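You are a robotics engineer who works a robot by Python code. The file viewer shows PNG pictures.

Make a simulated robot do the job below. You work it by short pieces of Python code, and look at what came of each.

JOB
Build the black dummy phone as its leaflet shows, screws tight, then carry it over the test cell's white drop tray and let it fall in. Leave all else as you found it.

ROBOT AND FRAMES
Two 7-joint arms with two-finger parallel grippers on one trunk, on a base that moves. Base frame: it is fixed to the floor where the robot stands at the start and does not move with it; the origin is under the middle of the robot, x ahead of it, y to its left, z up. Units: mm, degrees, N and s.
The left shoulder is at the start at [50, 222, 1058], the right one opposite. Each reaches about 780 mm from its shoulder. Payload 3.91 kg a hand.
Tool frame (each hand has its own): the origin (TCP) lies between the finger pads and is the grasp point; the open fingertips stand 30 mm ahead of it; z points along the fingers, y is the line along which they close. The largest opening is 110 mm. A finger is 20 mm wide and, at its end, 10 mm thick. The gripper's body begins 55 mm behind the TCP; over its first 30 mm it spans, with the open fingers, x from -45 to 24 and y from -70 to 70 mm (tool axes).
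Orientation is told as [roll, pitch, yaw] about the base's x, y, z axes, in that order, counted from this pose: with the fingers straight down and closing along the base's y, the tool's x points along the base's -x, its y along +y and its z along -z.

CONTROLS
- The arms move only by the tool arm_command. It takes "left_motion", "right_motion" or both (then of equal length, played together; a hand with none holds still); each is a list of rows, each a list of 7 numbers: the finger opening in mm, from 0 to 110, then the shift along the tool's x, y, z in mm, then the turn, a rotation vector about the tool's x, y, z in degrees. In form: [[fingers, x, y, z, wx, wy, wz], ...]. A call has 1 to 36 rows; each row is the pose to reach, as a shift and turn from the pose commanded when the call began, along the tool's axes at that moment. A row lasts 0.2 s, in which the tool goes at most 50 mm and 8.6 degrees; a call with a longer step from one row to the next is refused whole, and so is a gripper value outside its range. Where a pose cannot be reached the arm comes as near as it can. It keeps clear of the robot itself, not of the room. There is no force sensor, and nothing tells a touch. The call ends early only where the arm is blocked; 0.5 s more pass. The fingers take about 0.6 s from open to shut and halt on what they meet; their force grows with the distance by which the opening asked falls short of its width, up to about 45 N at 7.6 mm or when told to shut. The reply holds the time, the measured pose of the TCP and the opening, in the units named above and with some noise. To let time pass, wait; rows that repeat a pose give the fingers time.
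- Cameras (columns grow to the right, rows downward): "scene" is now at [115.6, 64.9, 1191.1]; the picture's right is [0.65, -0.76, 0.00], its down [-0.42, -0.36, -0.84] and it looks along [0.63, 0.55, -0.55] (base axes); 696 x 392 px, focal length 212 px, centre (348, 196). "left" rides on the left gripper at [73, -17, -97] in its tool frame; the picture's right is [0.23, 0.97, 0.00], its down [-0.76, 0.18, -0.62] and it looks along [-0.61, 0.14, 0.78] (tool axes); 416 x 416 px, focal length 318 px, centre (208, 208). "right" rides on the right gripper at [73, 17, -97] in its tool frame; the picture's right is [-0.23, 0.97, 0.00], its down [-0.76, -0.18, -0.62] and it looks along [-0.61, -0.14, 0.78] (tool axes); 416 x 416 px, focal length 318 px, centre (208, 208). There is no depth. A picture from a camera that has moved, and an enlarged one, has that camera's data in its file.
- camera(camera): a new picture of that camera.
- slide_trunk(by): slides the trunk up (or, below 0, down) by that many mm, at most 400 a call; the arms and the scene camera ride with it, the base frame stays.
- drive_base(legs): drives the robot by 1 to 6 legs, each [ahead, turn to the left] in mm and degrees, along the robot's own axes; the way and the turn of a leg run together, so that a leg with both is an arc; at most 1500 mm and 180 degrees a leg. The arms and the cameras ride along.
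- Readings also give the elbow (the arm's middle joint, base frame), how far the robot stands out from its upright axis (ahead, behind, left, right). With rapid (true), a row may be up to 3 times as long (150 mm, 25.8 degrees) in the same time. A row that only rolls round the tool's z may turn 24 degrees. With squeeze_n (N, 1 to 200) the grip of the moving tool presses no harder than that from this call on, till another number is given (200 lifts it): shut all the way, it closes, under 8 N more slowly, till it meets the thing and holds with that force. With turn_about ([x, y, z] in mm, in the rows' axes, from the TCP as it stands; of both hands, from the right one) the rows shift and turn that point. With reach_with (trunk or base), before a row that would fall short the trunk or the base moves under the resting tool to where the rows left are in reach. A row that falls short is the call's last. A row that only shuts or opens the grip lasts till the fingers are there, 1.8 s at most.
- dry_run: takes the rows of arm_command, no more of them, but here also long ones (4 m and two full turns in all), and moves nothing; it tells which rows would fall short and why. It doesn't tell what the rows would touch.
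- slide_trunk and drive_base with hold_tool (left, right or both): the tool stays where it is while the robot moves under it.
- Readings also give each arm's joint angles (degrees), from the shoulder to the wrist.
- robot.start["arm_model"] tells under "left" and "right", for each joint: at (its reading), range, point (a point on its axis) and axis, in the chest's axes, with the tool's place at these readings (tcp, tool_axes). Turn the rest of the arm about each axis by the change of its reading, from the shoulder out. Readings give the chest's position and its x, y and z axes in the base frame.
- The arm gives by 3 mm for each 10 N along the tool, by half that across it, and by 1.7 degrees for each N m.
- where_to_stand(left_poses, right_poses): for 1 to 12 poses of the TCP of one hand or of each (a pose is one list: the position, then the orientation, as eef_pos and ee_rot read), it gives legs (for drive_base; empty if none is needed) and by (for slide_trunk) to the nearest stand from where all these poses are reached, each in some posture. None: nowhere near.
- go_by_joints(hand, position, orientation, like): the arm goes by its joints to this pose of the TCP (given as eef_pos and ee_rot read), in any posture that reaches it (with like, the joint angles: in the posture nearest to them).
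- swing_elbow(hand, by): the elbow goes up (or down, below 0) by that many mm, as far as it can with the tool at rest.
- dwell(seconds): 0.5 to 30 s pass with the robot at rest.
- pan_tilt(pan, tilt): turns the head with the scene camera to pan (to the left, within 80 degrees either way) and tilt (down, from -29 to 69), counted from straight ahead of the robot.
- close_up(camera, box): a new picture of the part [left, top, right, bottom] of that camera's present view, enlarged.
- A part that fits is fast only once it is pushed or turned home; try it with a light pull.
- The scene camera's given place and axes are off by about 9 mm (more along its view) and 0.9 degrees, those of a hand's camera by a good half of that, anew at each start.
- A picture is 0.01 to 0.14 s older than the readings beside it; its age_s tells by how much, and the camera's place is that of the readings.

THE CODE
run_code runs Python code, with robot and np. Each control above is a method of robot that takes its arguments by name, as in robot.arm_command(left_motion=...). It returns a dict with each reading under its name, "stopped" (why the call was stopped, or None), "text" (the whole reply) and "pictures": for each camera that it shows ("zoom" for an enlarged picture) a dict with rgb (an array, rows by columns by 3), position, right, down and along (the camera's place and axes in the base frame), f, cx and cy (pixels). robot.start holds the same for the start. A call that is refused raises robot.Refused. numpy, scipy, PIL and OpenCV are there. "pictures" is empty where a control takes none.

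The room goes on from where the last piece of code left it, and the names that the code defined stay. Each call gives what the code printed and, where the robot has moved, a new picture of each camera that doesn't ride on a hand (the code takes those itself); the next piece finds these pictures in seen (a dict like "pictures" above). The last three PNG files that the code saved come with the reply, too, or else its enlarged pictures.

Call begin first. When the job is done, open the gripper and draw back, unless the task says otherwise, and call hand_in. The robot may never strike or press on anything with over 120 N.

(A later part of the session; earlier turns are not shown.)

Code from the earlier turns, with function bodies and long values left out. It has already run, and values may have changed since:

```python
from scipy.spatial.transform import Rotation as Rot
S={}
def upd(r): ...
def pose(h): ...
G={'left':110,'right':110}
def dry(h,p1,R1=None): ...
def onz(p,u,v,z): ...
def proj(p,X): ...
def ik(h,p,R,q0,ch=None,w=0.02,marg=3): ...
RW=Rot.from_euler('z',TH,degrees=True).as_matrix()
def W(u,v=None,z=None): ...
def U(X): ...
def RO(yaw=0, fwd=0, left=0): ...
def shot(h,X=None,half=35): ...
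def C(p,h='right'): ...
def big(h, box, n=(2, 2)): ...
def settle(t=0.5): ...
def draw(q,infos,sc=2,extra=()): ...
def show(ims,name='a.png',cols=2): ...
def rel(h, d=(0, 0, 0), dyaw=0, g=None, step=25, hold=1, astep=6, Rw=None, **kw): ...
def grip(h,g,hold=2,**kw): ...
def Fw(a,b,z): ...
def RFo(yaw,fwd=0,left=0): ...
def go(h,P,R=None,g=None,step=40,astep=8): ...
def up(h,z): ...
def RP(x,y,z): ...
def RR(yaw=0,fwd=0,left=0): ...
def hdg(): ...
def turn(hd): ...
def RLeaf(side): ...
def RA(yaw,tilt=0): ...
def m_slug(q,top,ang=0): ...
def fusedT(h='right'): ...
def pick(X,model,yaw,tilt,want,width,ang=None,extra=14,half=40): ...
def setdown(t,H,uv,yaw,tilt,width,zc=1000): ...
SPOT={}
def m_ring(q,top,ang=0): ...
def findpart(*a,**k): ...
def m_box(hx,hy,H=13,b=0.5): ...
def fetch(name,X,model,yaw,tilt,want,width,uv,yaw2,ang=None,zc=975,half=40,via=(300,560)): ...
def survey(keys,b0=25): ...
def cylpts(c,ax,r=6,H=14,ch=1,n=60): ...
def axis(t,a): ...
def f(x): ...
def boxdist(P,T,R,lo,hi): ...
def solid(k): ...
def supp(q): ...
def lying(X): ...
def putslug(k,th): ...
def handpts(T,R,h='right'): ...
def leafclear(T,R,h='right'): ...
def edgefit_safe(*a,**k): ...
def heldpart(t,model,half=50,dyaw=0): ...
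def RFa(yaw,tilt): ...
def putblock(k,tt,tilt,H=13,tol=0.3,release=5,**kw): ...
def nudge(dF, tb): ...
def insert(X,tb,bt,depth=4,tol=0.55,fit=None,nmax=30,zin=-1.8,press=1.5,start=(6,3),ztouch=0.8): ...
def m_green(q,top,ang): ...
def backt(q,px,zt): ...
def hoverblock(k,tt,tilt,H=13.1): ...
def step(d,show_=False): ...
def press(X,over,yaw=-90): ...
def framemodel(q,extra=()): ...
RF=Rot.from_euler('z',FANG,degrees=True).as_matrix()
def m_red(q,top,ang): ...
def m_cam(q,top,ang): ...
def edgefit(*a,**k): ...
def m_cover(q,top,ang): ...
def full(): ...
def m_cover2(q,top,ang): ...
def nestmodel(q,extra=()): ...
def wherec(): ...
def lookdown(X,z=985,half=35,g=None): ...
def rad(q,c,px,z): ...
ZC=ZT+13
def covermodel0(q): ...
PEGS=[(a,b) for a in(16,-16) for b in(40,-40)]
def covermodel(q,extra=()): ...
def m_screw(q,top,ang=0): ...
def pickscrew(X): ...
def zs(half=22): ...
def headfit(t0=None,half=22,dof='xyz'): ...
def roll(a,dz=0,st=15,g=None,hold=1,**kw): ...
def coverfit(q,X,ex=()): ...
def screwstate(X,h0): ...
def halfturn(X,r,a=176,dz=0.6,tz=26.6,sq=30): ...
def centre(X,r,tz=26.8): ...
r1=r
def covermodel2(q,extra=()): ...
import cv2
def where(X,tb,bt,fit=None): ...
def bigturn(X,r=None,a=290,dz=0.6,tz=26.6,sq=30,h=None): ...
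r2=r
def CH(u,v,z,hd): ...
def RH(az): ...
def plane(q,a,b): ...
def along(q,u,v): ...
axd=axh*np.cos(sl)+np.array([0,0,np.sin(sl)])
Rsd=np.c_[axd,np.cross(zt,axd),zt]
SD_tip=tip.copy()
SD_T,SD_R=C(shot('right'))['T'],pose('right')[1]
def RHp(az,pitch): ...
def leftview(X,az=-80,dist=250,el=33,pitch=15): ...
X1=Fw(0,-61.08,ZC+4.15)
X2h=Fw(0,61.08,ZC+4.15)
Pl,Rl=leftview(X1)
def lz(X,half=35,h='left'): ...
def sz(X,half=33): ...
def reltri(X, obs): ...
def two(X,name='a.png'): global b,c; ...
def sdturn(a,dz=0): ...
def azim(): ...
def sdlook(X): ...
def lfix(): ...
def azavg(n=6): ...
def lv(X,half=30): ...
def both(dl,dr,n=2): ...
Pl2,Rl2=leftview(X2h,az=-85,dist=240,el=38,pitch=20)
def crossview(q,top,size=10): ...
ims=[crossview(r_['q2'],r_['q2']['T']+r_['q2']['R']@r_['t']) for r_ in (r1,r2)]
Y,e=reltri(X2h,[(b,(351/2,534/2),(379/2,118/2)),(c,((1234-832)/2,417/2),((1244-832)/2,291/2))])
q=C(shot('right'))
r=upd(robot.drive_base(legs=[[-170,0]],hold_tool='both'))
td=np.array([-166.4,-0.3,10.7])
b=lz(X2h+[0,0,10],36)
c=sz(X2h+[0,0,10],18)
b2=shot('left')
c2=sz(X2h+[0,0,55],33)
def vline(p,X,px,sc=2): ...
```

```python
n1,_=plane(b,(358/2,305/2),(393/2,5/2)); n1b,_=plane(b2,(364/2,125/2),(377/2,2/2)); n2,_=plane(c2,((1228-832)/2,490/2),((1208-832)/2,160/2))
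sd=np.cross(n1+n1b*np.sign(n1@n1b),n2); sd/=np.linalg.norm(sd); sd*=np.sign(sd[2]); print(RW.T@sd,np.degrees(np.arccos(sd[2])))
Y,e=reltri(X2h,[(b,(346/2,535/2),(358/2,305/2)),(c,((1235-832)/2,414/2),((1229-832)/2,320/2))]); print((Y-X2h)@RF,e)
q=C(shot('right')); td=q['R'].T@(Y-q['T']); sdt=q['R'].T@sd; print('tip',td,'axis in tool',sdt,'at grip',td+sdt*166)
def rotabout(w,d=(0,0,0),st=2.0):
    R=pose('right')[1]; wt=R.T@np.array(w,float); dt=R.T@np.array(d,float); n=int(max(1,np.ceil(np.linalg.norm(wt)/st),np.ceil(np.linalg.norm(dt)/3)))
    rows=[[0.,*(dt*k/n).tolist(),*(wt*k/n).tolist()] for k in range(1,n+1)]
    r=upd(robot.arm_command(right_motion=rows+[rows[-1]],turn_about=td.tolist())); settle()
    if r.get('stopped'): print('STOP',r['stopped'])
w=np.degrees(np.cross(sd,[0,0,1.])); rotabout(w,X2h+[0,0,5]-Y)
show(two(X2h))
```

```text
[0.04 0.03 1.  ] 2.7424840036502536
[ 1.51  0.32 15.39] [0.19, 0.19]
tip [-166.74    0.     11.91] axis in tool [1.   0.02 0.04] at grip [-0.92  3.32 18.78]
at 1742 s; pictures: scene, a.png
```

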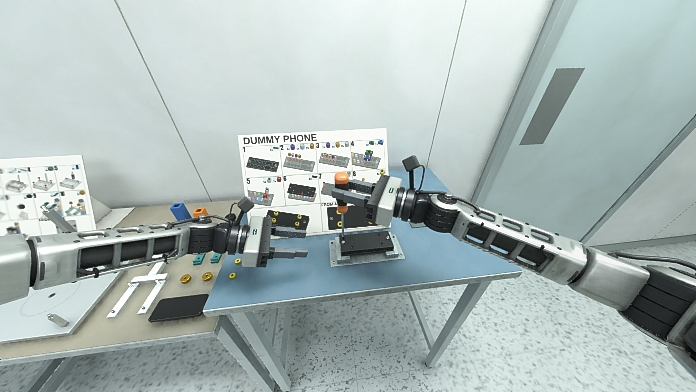

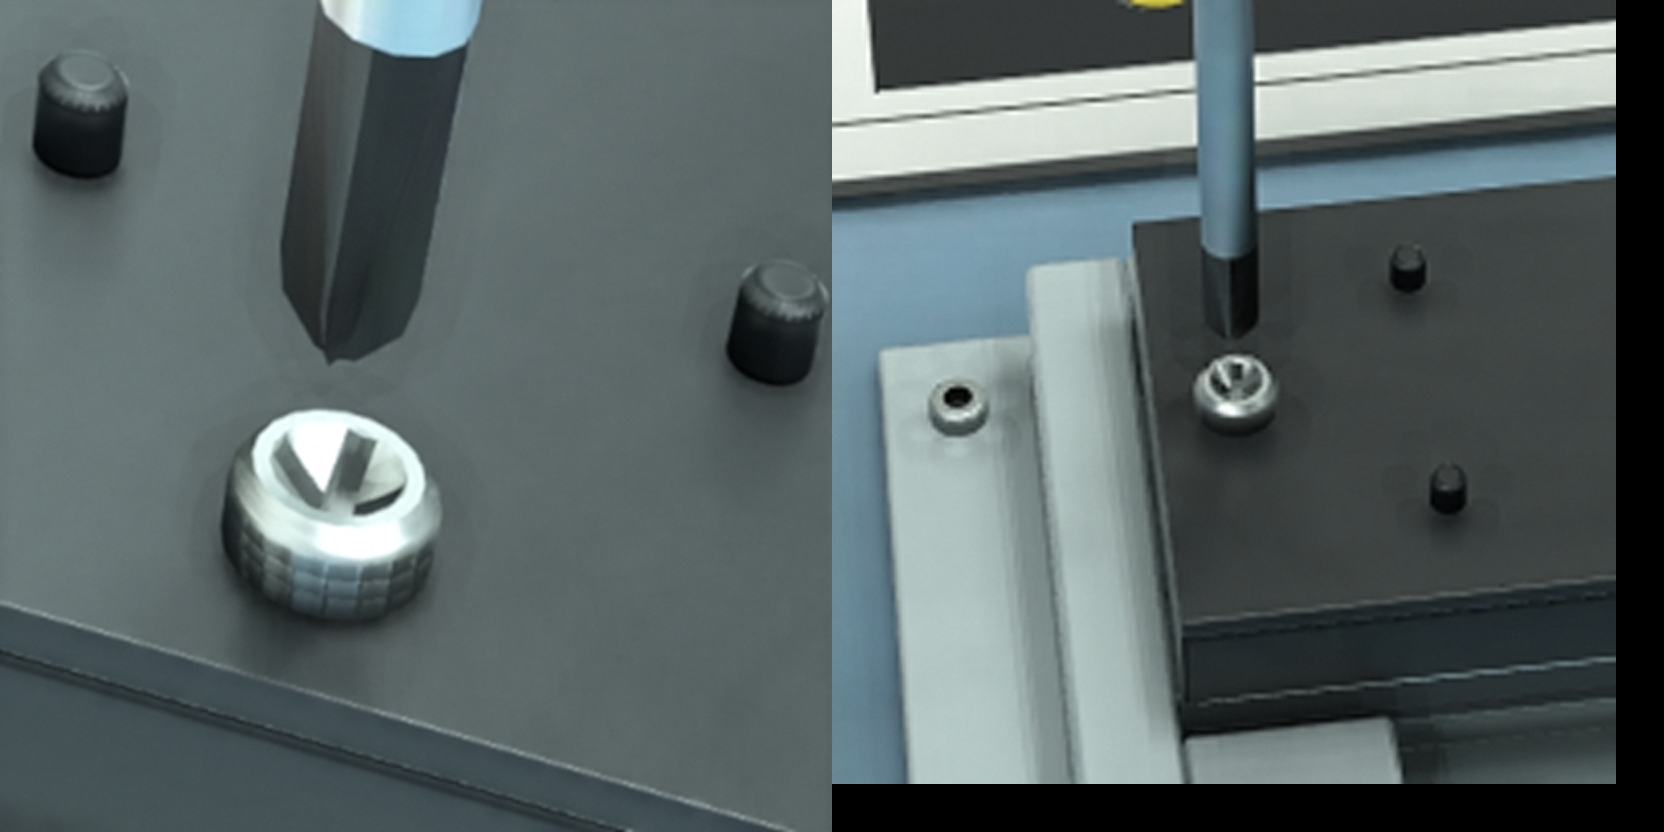

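```python
Y,e=reltri(X2h,[(b,(339/2,463/2),(341/2,354/2)),(c,((1237-832)/2,378/2),((1232-832)/2,336/2))]); print((Y-X2h)@RF,e)
d=X2h-Y; rel('right',d*[0.8,0.8,1],step=2); settle(); i1=two(X2h); z1=fusedT()
rel('right',[0,0,-3],step=1.5); settle(); i2=two(X2h); z2=fusedT(); print(z2-z1)
show([cv2.resize(x,(600,600)) for x in i1+i2])
```

```text
[0.76 0.43 5.82] [0.1, 0.1]
[ 1.3  -0.86 -2.64]
at 1744 s; pictures: scene, a.png
```

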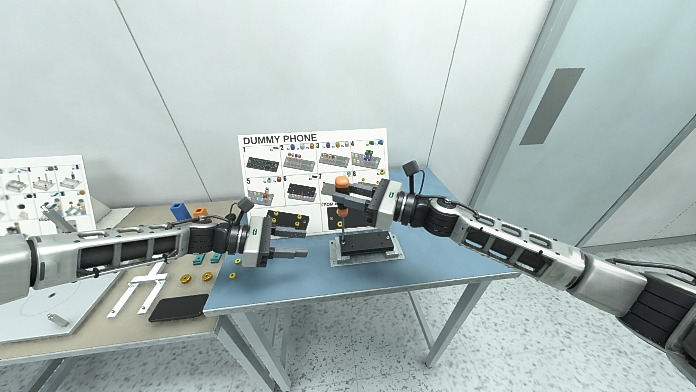

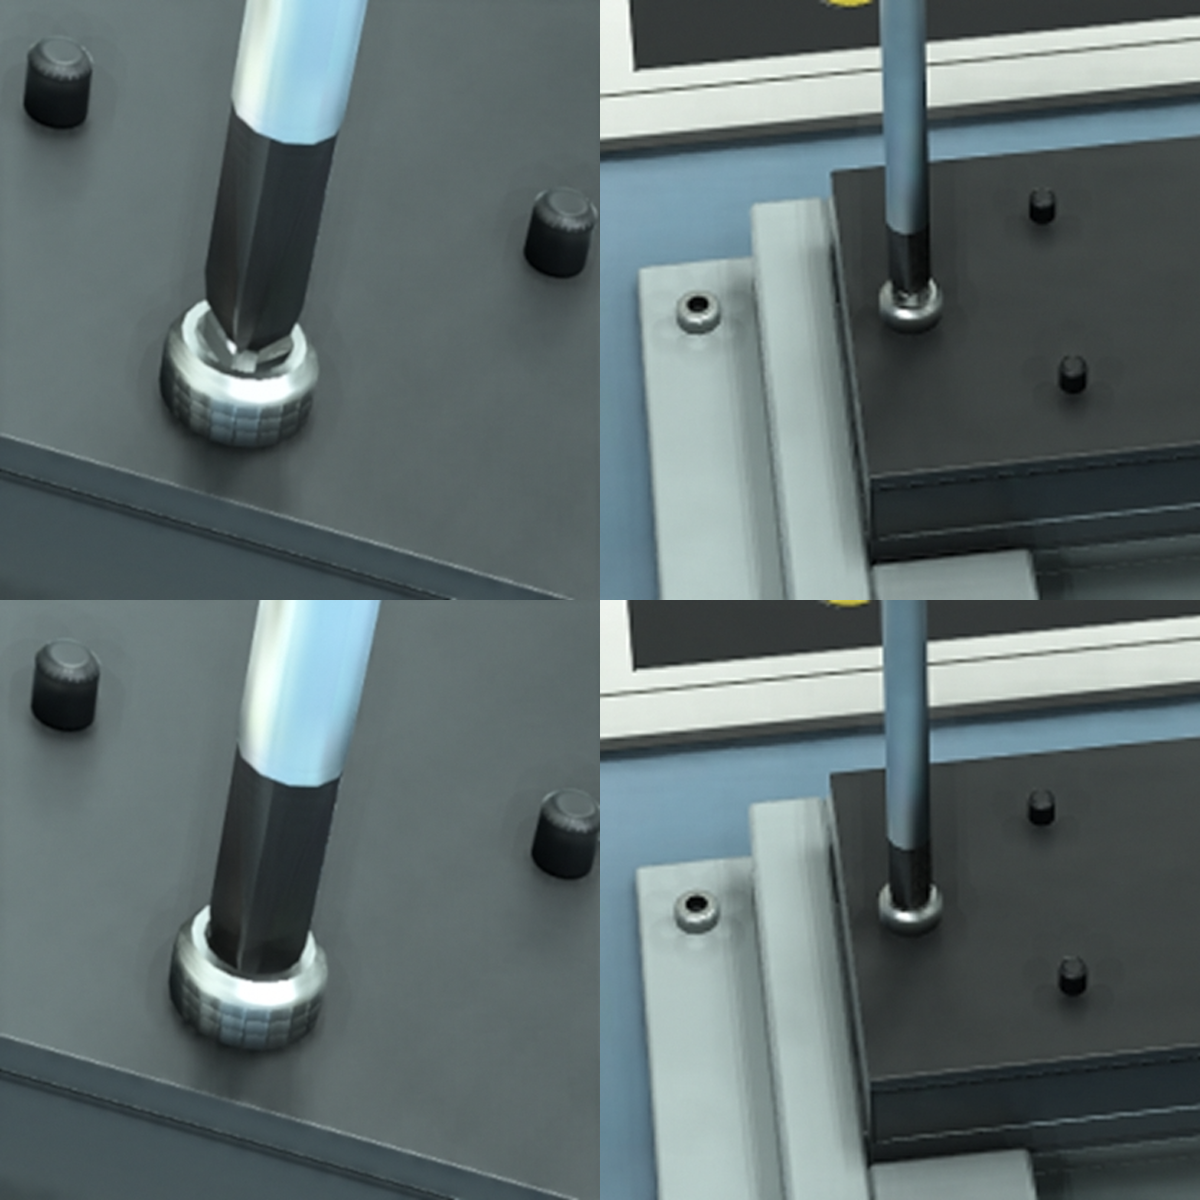

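```python
rel('right',[0,0,-2.5],step=1.3); settle(); a0=azavg(); print('az',a0,fusedT()-z2)
cmd=a0; L=[sdlook(X2h)]
for a_ in (10,10,6):
    rotabout([0,0,-a_],st=3.4); cmd-=a_; az_=azavg(); L.append(sdlook(X2h)); print('cmd %.1f az %.2f lag %.2f'%(cmd,az_,az_-cmd),fusedT()-z2,S['right_opening'],S['right_joint angles'])
show([l[0] for l in L]+[l[1] for l in L],cols=4)
```

```text
az 61.112753272750986 [-0.23 -0.04 -0.09]
cmd 51.1 az 51.16 lag 0.05 [-4.51  1.55 -0.77] 33.2 [39.1, 48.7, -55.4, 108.2, -25.3, 0.6, -97.8]
cmd 41.1 az 41.38 lag 0.26 [-8.74  4.29 -0.51] 33.2 [36.8, 46.8, -55.9, 113.8, -26.1, -15.1, -100.9]
cmd 35.1 az 35.54 lag 0.43 [-9.91  5.34 -0.7 ] 33.2 [34.4, 44.2, -54.7, 116.0, -25.8, -23.6, -104.8]
at 1750 s; pictures: scene, a.png
```

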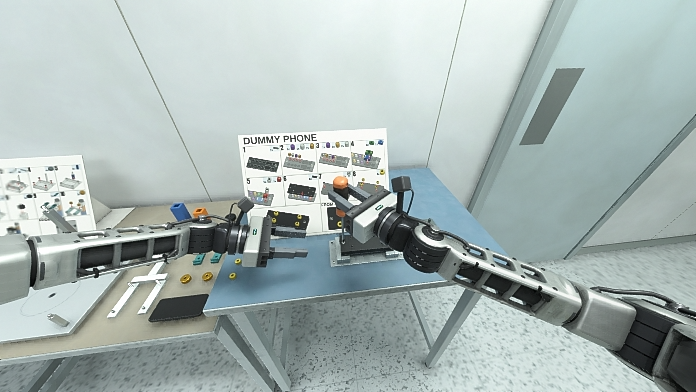

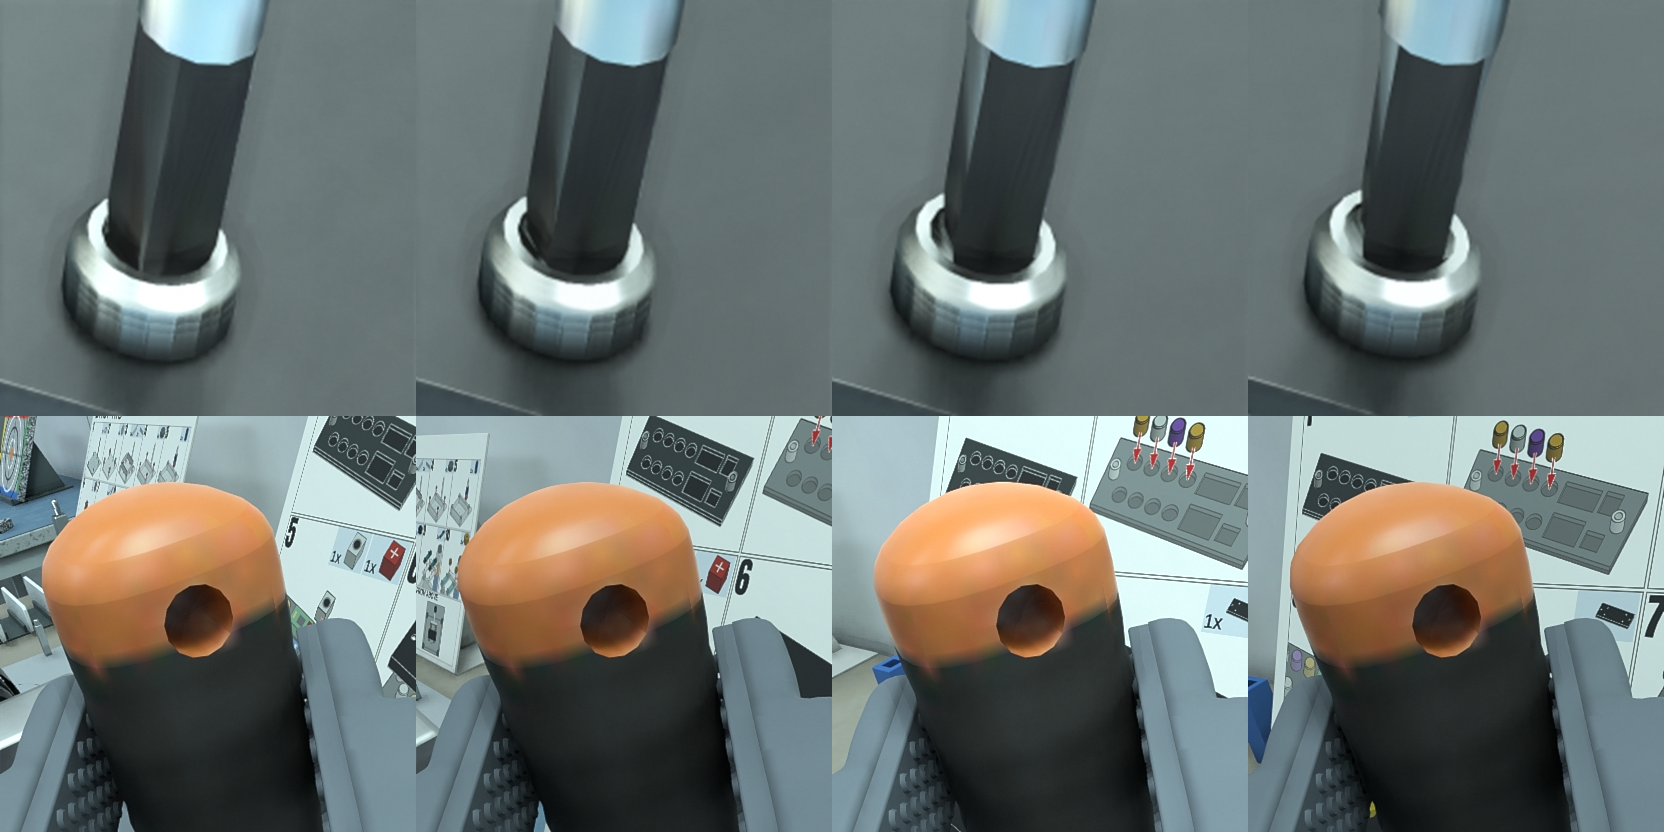

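```python
L=[]
for k in range(4):
    rotabout([0,0,-5],st=2.5); cmd-=5; az_=azavg(); L.append(sdlook(X2h)); print('cmd %.1f az %.2f lag %.2f'%(cmd,az_,az_-cmd),fusedT()-z2,S['right_opening'],S['right_joint angles'],U(S['right_elbow']))
    if az_-cmd>1.7: break
show([l[0] for l in L]+[l[1] for l in L],cols=len(L))
```

```text
cmd 30.1 az 30.59 lag 0.48 [-9.93  5.28 -0.55] 33.2 [33.1, 41.7, -54.5, 117.4, -27.8, -30.8, -105.8] [-220.22  106.68 1018.2 ]
cmd 25.1 az 27.24 lag 2.12 [-12.38   7.7   -1.17] 32.5 [32.8, 39.6, -55.0, 118.2, -29.2, -36.1, -107.4] [-219.64  119.83 1014.4 ]
at 1752 s; pictures: scene, a.png
```

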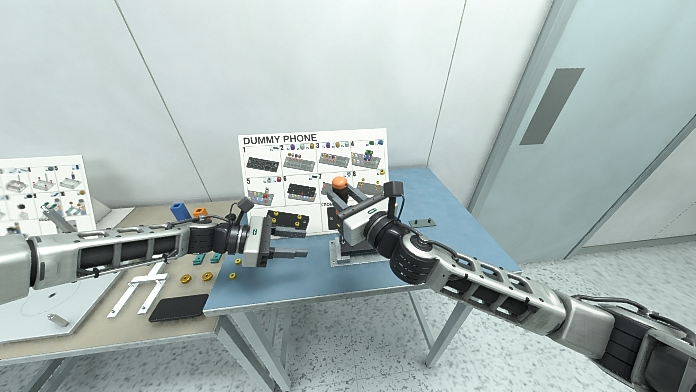

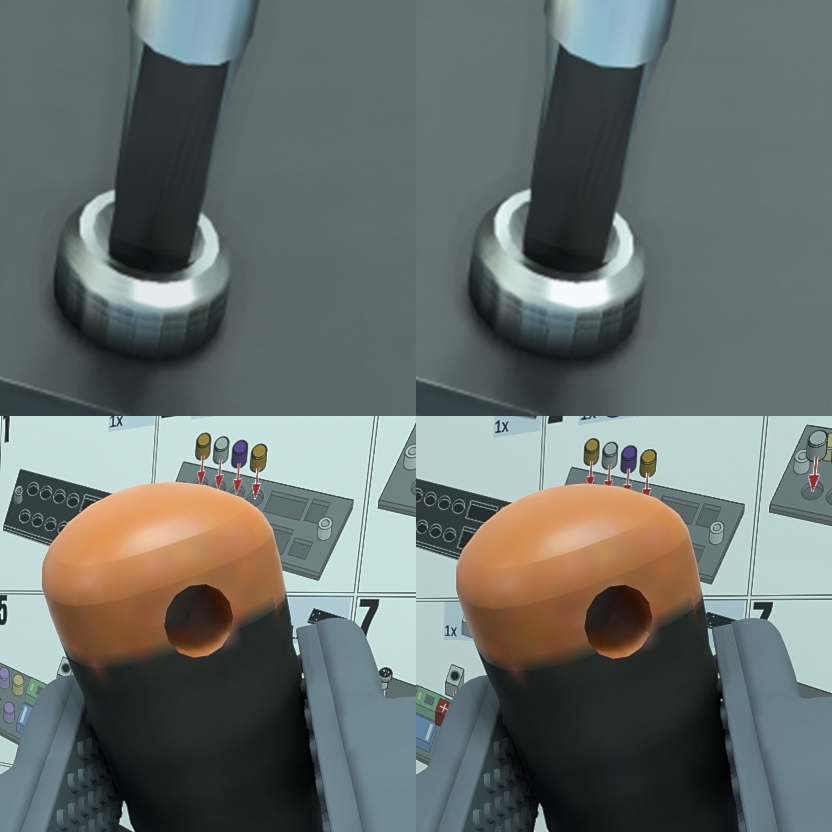

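```python
rotabout([0,0,-2],st=2); cmd-=2; az_=azavg(); print('lag',az_-cmd); ims=[lv(X2h,20)]
back=az_-cmd+1.8
rotabout([0,0,back],st=1.5); cmd+=back; print('lag',azavg()-cmd); ims.append(lv(X2h,20))
rel('right',[0,0,4.8],step=1.2); settle(); print(fusedT()-z2,azavg()-cmd); ims.append(lv(X2h,20))
show(ims,cols=3)
```

```text
lag 2.1355282124381993
lag -0.18145428504526606
[-10.45   6.52   1.35] -0.1534823625796342
at 1757 s; pictures: scene, a.png
```

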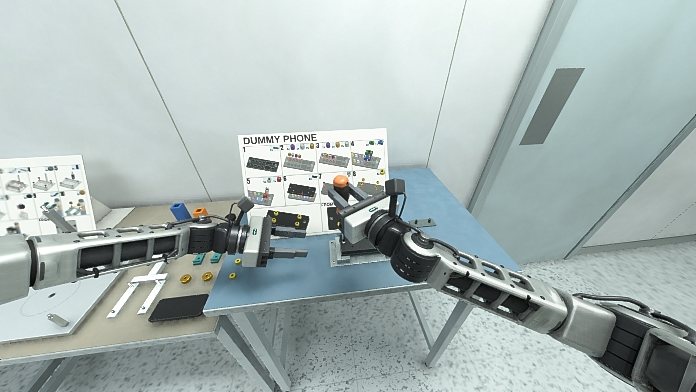

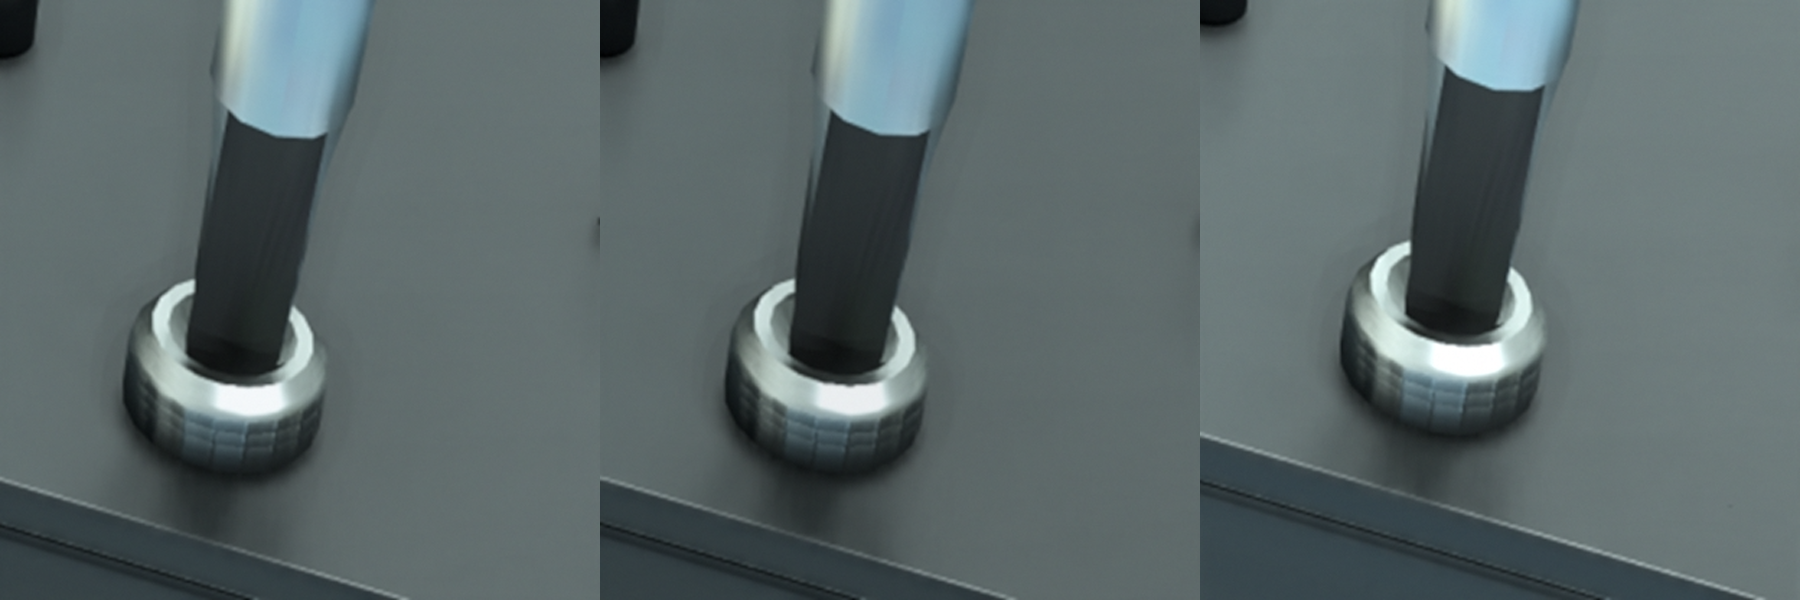

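```python
ims=[]
for k in range(3):
    rotabout([0,0,0.8],st=0.8); cmd+=0.8; print('lag',azavg()-cmd,fusedT()-z2); ims.append(lv(X2h,20))
show(ims,cols=3)
```

```text
lag 0.05324832132333768 [-11.68   6.1    1.2 ]
lag -0.3966883906158962 [-11.35   7.35   1.62]
lag -0.15784955004252765 [-10.4    5.3    0.27]
at 1760 s; pictures: scene, a.png
```

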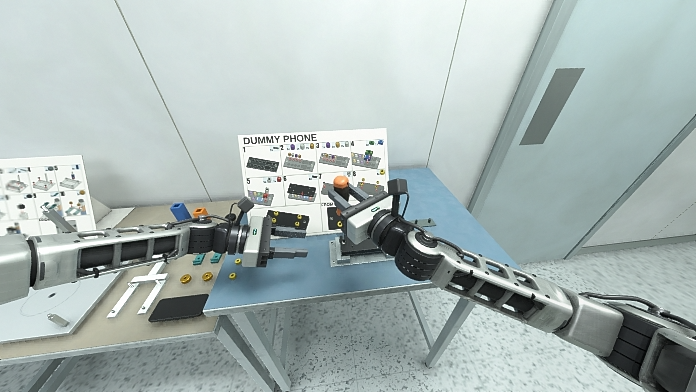

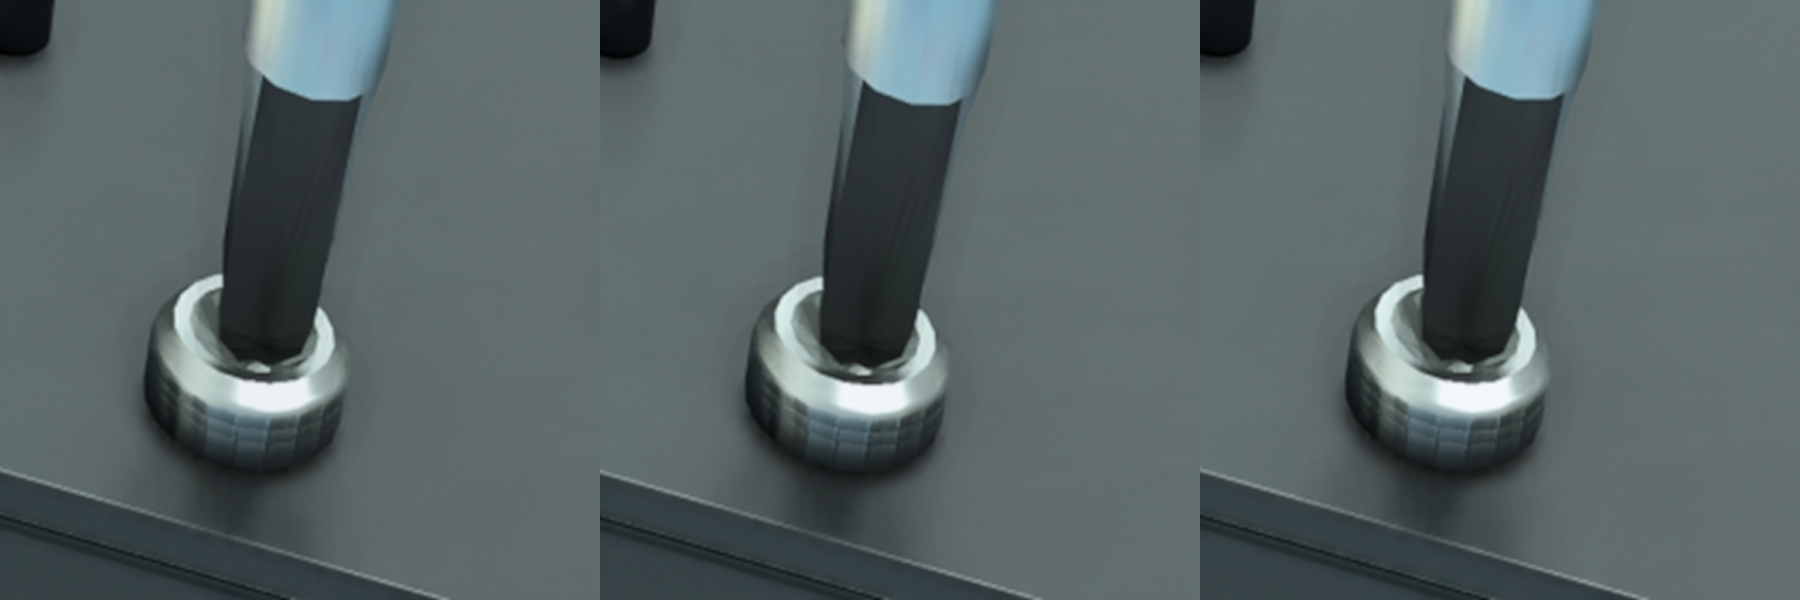

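```python
rel('right',[0,0,2],step=1); settle(); ims=[lv(X2h,20)]
rel('right',[0,0,30],step=6); settle(); ims.append(lv(X2h,20))
b=lz(X2h,16); ims.append(cv2.resize(b['rgb'],(600,600)))
b1=lz(X1,14); ims.append(cv2.resize(b1['rgb'],(600,600)))
show(ims,cols=2); print(azavg())
```

```text
29.333626257468833
at 1764 s; pictures: scene, a.png
```

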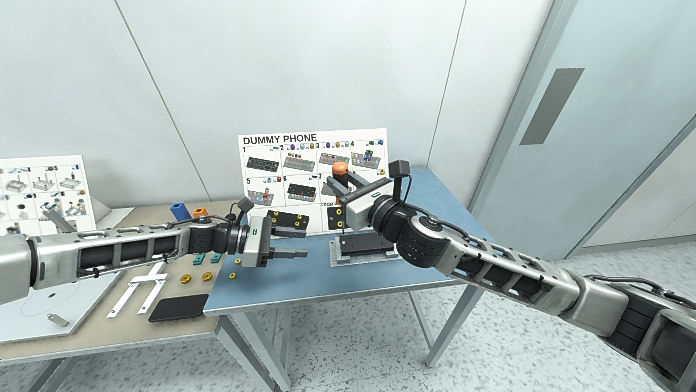

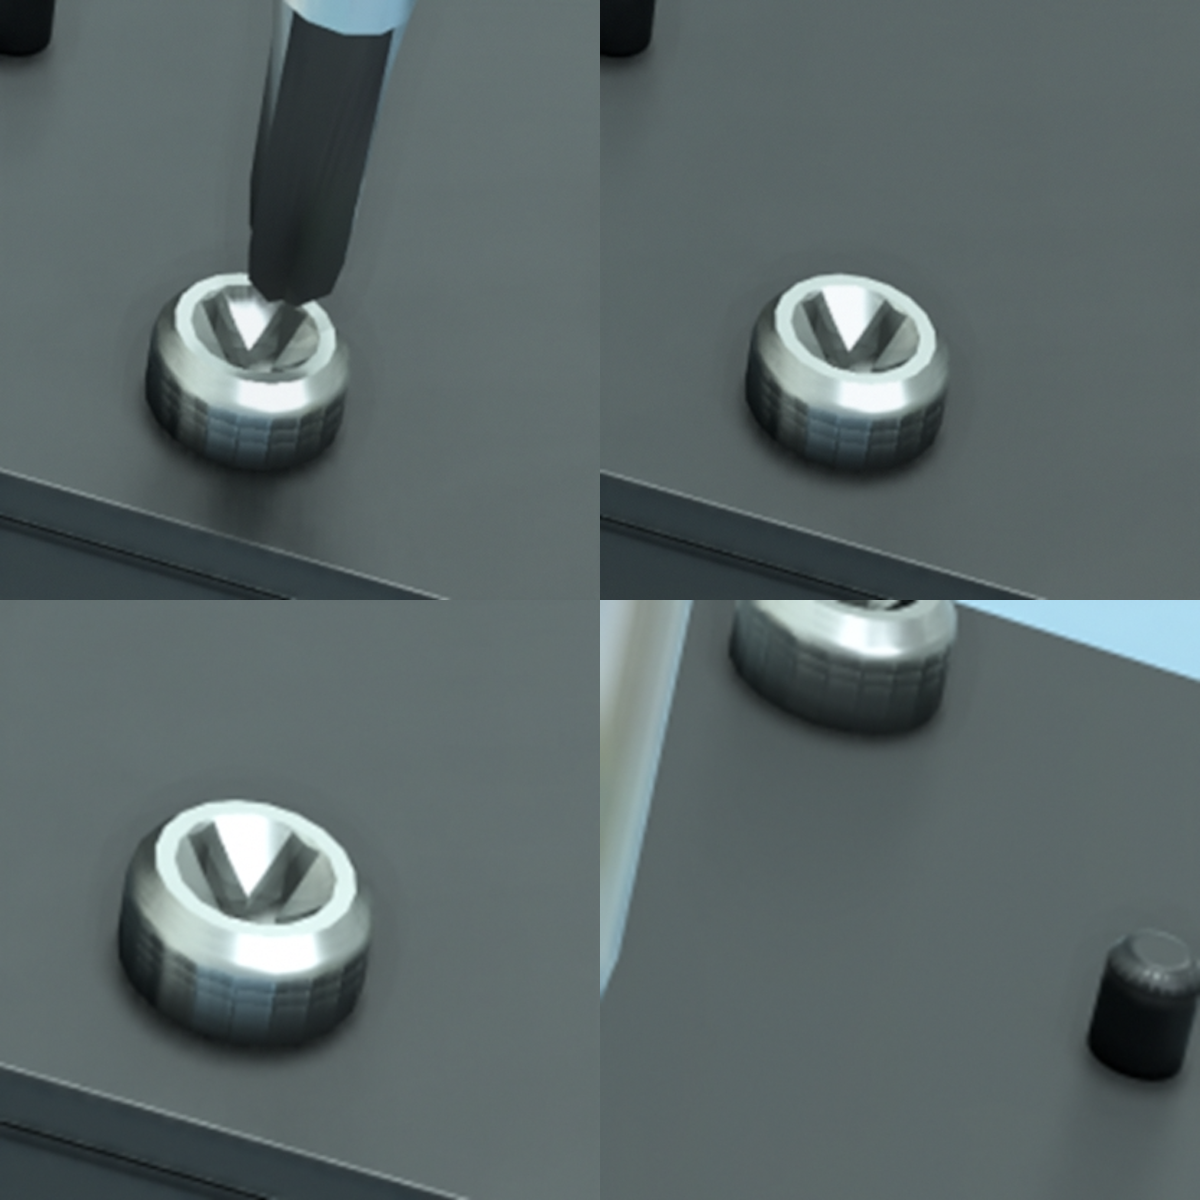

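```python
go('left',W(70,620,1020),Rl2); go('left',W(40,760,1120),Rl,g=60)
go('right',W(110,400,1140),RH(60),astep=6); go('right',W(150,230,1140),RH(75),astep=6)
go('left',RP(330,380,1250),RR(90),astep=7); print(S['left_joint angles'])
r=upd(robot.drive_base(legs=[[168,0]],hold_tool='right')); settle(); print(r.get('stopped'),U(S['chest position']),hdg(),S['right_joint angles'],U(S['left_eef_pos']))
dry('right',W(300,140,1130),Rsd)
```

```text
[158.8, 70.4, -125.3, 102.2, -62.6, 115.6, -58.6]
None [-253.69  516.05 1206.7 ] 1.7321634687115193 [67.7, 91.8, -81.1, 103.0, 4.7, 62.5, -105.0] [  62.99  906.31 1252.4 ]
every row is in reach
at 1780 s; pictures: scene
```

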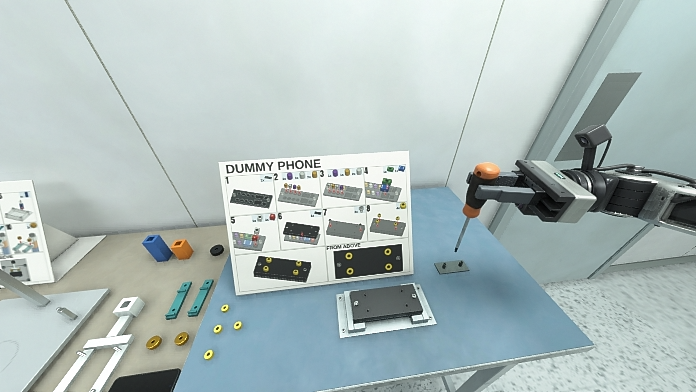

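```python
go('right',W(170,210,1140),RH(80)); go('right',W(300,140,1130),Rsd,astep=6); print(S['right_joint angles'])
r=upd(robot.drive_base(legs=[[0,float(27-hdg())]],hold_tool='right')); settle(); print(r.get('stopped'),U(S['chest position']),hdg(),S['right_joint angles'])
go('right',W(360,130,1060),Rsd)
r=upd(robot.slide_trunk(by=float(1160-S['chest position'][2]),hold_tool='right')); settle()
upd(robot.pan_tilt(pan=-50,tilt=35))
Rsd2=Rsd@Rot.from_euler('y',2.5,degrees=True).as_matrix(); gp=np.array([0,0,19.])
Pc0=SD_T+SD_R@[0,0,18.]; print(U(Pc0),U(Pc0+Rsd2@(td-gp)),U(SD_tip))
go('right',Pc0+[0,0,40]-Rsd2@gp,Rsd2,step=25)
c=sz(Pc0+Rsd2@[-70,0,0]+[0,0,20],33); im=c['rgb'].copy()
q=C(shot('right'))
for P_ in (q['T']+q['R']@td,q['T']+q['R']@gp): a=proj(c,P_); cv2.circle(im,(int(a[0]),int(a[1])),2,(255,0,0),-1)
show([cv2.resize(im,None,fx=2,fy=2),cv2.resize(q['rgb'],None,fx=2,fy=2)])
```

```text
[100.4, 49.7, -84.3, 62.9, -92.3, 101.1, 26.9]
None [-253.77  517.35 1207.2 ] 26.372511852199832 [101.4, 93.5, -79.0, 85.7, -94.9, 108.4, 29.7]
[429.16 118.96 877.32] [266.38 153.31 864.03] [266.05 155.01 864.16]
at 1799 s; pictures: scene, a.png
```

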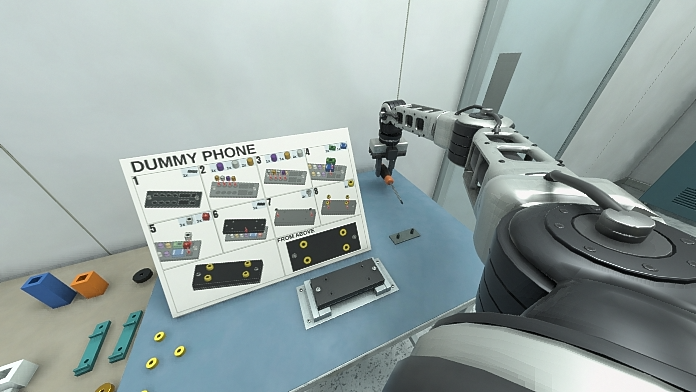

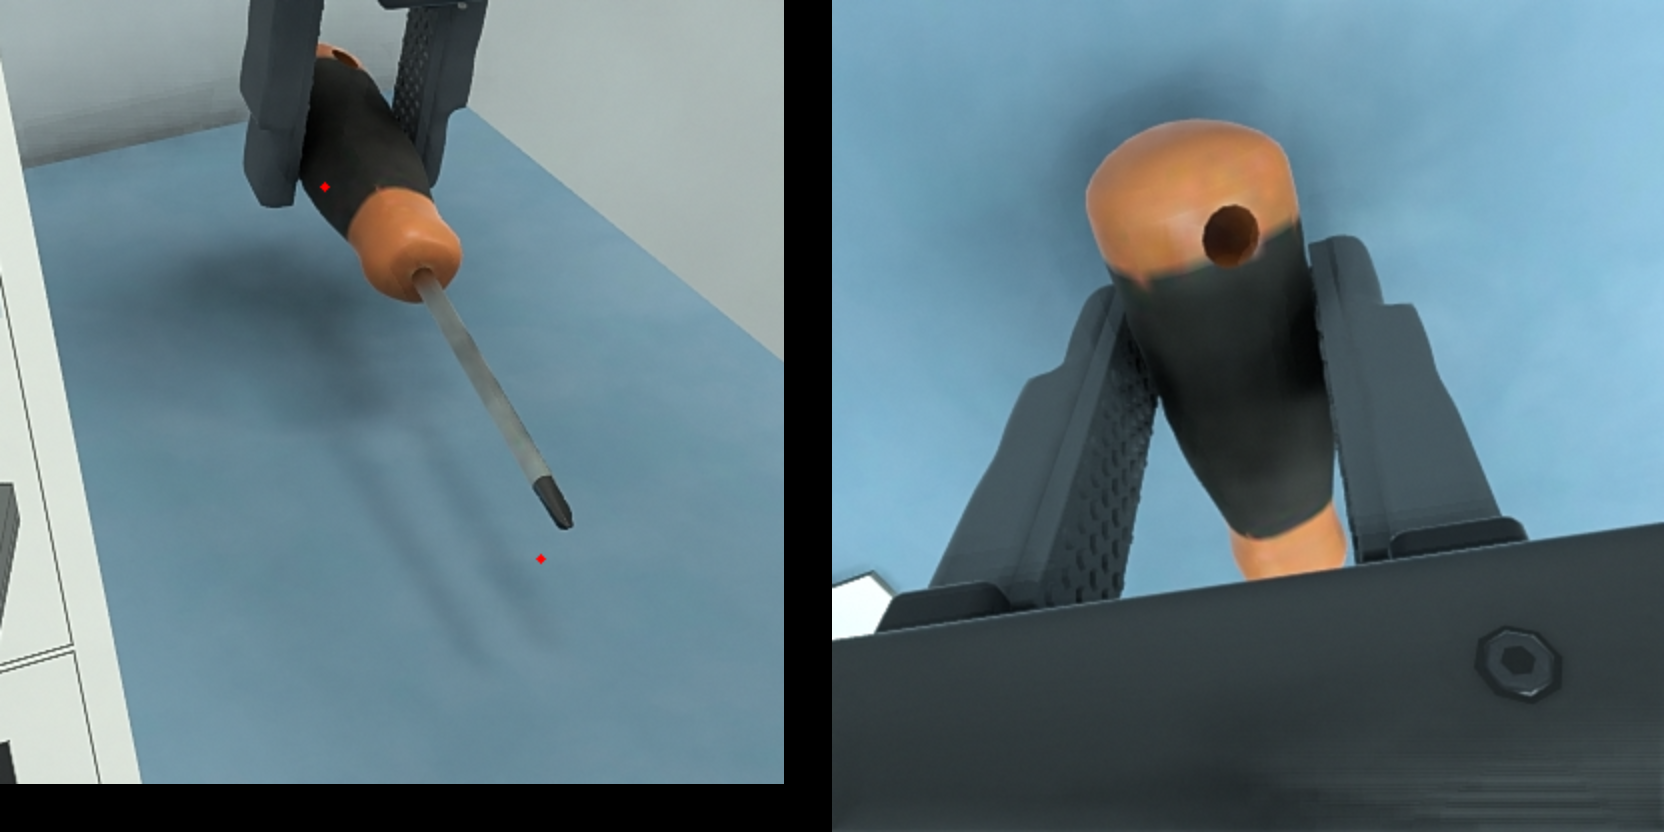

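```python
Pt=Pc0-Rsd2@gp
go('right',Pt+[0,0,6],Rsd2,step=10); rel('right',(Pt-fusedT())*[0.5,0.5,1]+[0,0,0.3],step=1.5); settle(); print(fusedT()-Pt)
rows=[[g_,0,0,0,0,0,0] for g_ in (28,31,33,35,37,40,44,48,52)]; upd(robot.arm_command(right_motion=[[float(x) for x in r_] for r_ in rows])); G['right']=52; settle()
ims=[shot('right')['rgb']]
rel('right',[0,0,25],step=8); rel('right',[0,0,60],step=25); settle()
go('right',W(390,128,970),RO(167.3),g=70); q2b=C(big('right',[0,0,416,416],(2,2)))
im=q2b['rgb'].copy()
for s_ in range(0,207,10): a=proj(q2b,SD_tip+s_*axd); cv2.circle(im,(int(a[0]),int(a[1])),2,(255,0,0),-1)
show([cv2.resize(ims[0],None,fx=2,fy=2),im])
```

```text
[1.07 0.52 0.75]
at 1810 s; pictures: scene, a.png
```

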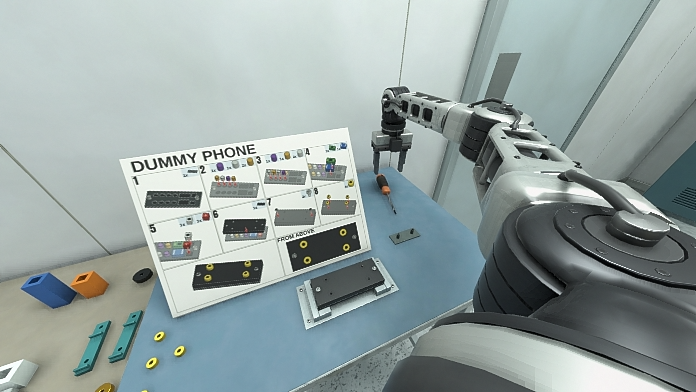

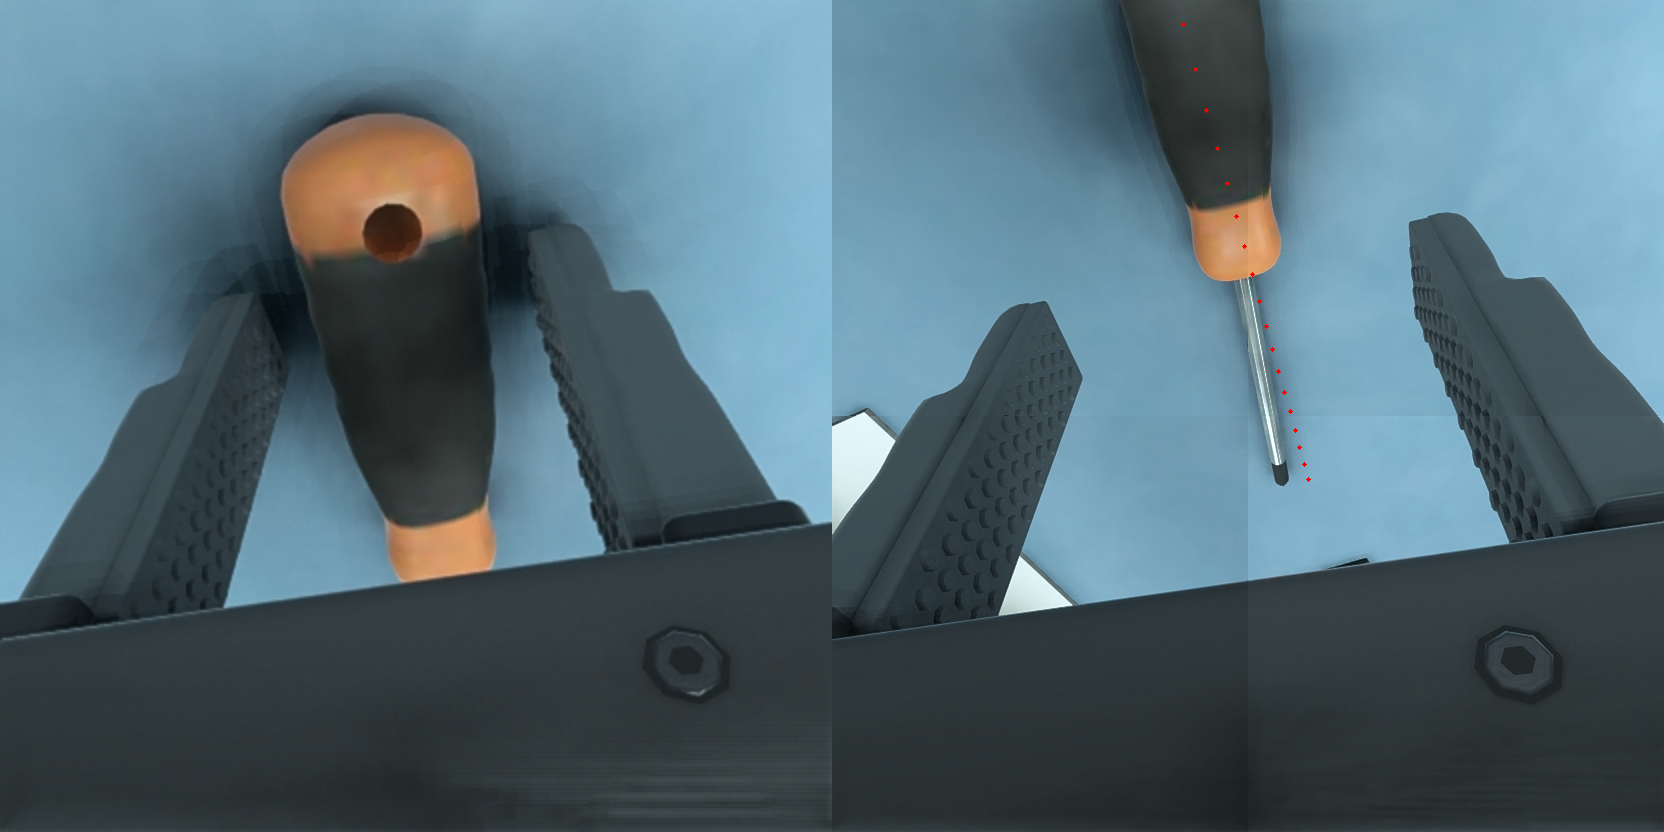

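```python
go('right',W(330,140,1030),RO(167.3),g=50); go('right',W(190,170,1050),RO(-130))
r=upd(robot.slide_trunk(by=float(1224-S['chest position'][2]),hold_tool='right')); settle()
r=upd(robot.drive_base(legs=[[0,float(10-hdg())]],hold_tool='right')); settle(); print(U(S['chest position']),hdg(),S['right_joint angles'])
upd(robot.pan_tilt(pan=-10,tilt=55))
go('right',W(130,260,1020),RO(-90),g=60)
go('right',Fw(0,-30,975),RFo(-90))
q=C(big('right',[40,0,376,336],(2,2))); x,I=coverfit(q,Fw(0,0,ZC)); print(x,I['rms'],I['n'],I['of'])
print(SPOT, RH if not callable(RH) else 'RH is now a function', PEGS)
show([draw(q,[I],1)],'a.png',1)
```

```text
[-255.02  516.2  1224.8 ] 10.133598540826483 [87.2, 82.7, -83.9, 106.4, -89.3, 93.3, -16.1]
[-1.76 -0.87 -0.52 -0.06] 0.013 218 245
{'ring1': (120, 735), 'ring2': (75, 735), 'ring3': (120, 695), 'grey1': (120, 655), 'cam': (120, 615), 'red': (120, 572), 'purA': (75, 655), 'purB': (75, 695), 'gold': (160, 655), 'grey2': (160, 695), 'ring4': (160, 735), 'cover': (310, 212)} RH is now a function [(16, 40), (16, -40), (-16, 40), (-16, -40)]
at 1826 s; pictures: scene, a.png
```

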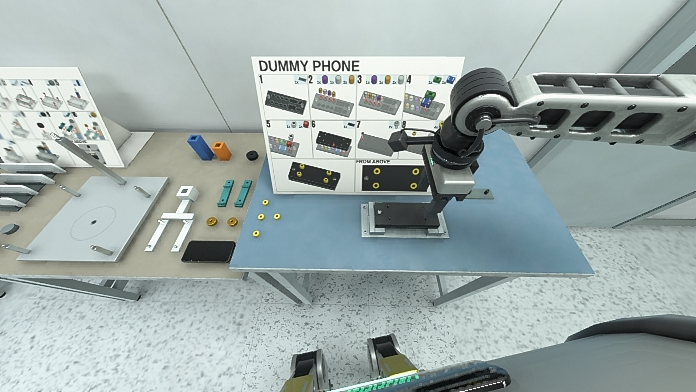

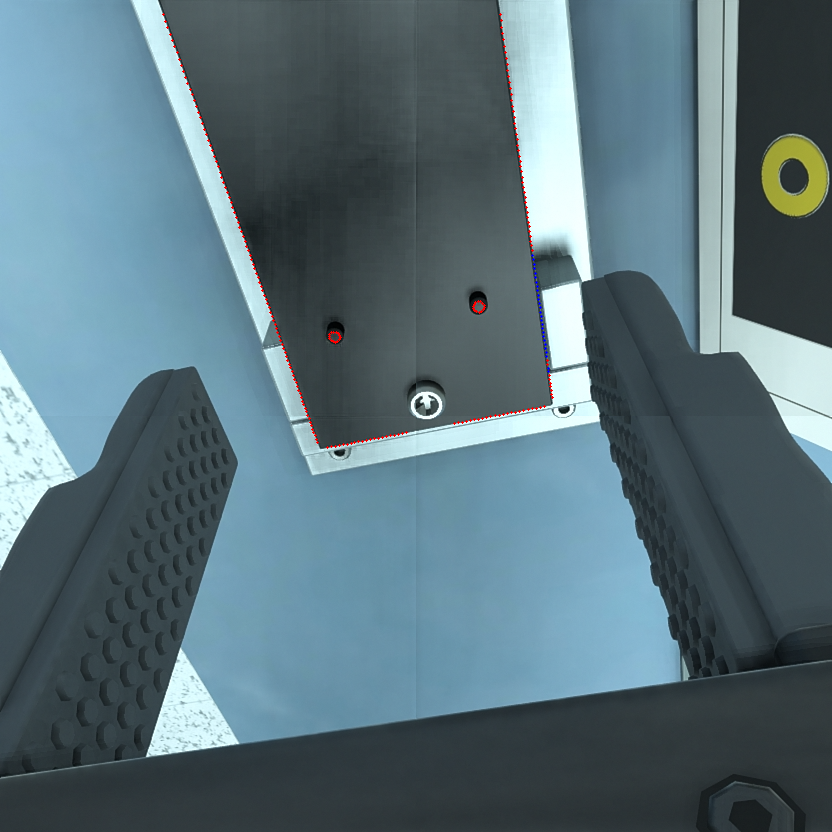

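```python
RHz=RH; RH=8.5
def RHp(az,pitch): return RHz(az)@Rot.from_euler('y',-pitch,degrees=True).as_matrix()
grip('right',38,1,squeeze_n=30)
go('right',W(100,480,990),RO(-90)); print(leafclear(W(75,735,892),RA(-90)),leafclear(W(120,735,892),RA(-90)),leafclear(W(120,695,892),RA(-90)),leafclear(W(160,735,892),RA(-15)))
t,ims=pick(W(75,735,868.3),m_ring,-90,0,(0,0,24.3),14); print(t,S['right_joint angles'])
show(ims)
```

```text
(72.5, 947.0) (33.9, 947.0) (32.7, 947.0) (17.4, 947.0)
  part [ 75.39 735.07 868.17] None tool [-0.16 -0.86 52.08] 0.025 49 / 49
  part [ 75.5  735.03 867.97] None tool [ 0.02  0.13 32.39] 0.029 50 / 50
  part [ 75.12 734.7  868.43] None tool [-0.29 -0.16 25.53] 0.019 49 / 50
opening 12.7 angle in hand None
[-0.29  0.   25.53] [75.8, -14.4, -95.2, 70.5, -102.4, 83.6, 6.6]
at 1838 s; pictures: scene, a.png
```

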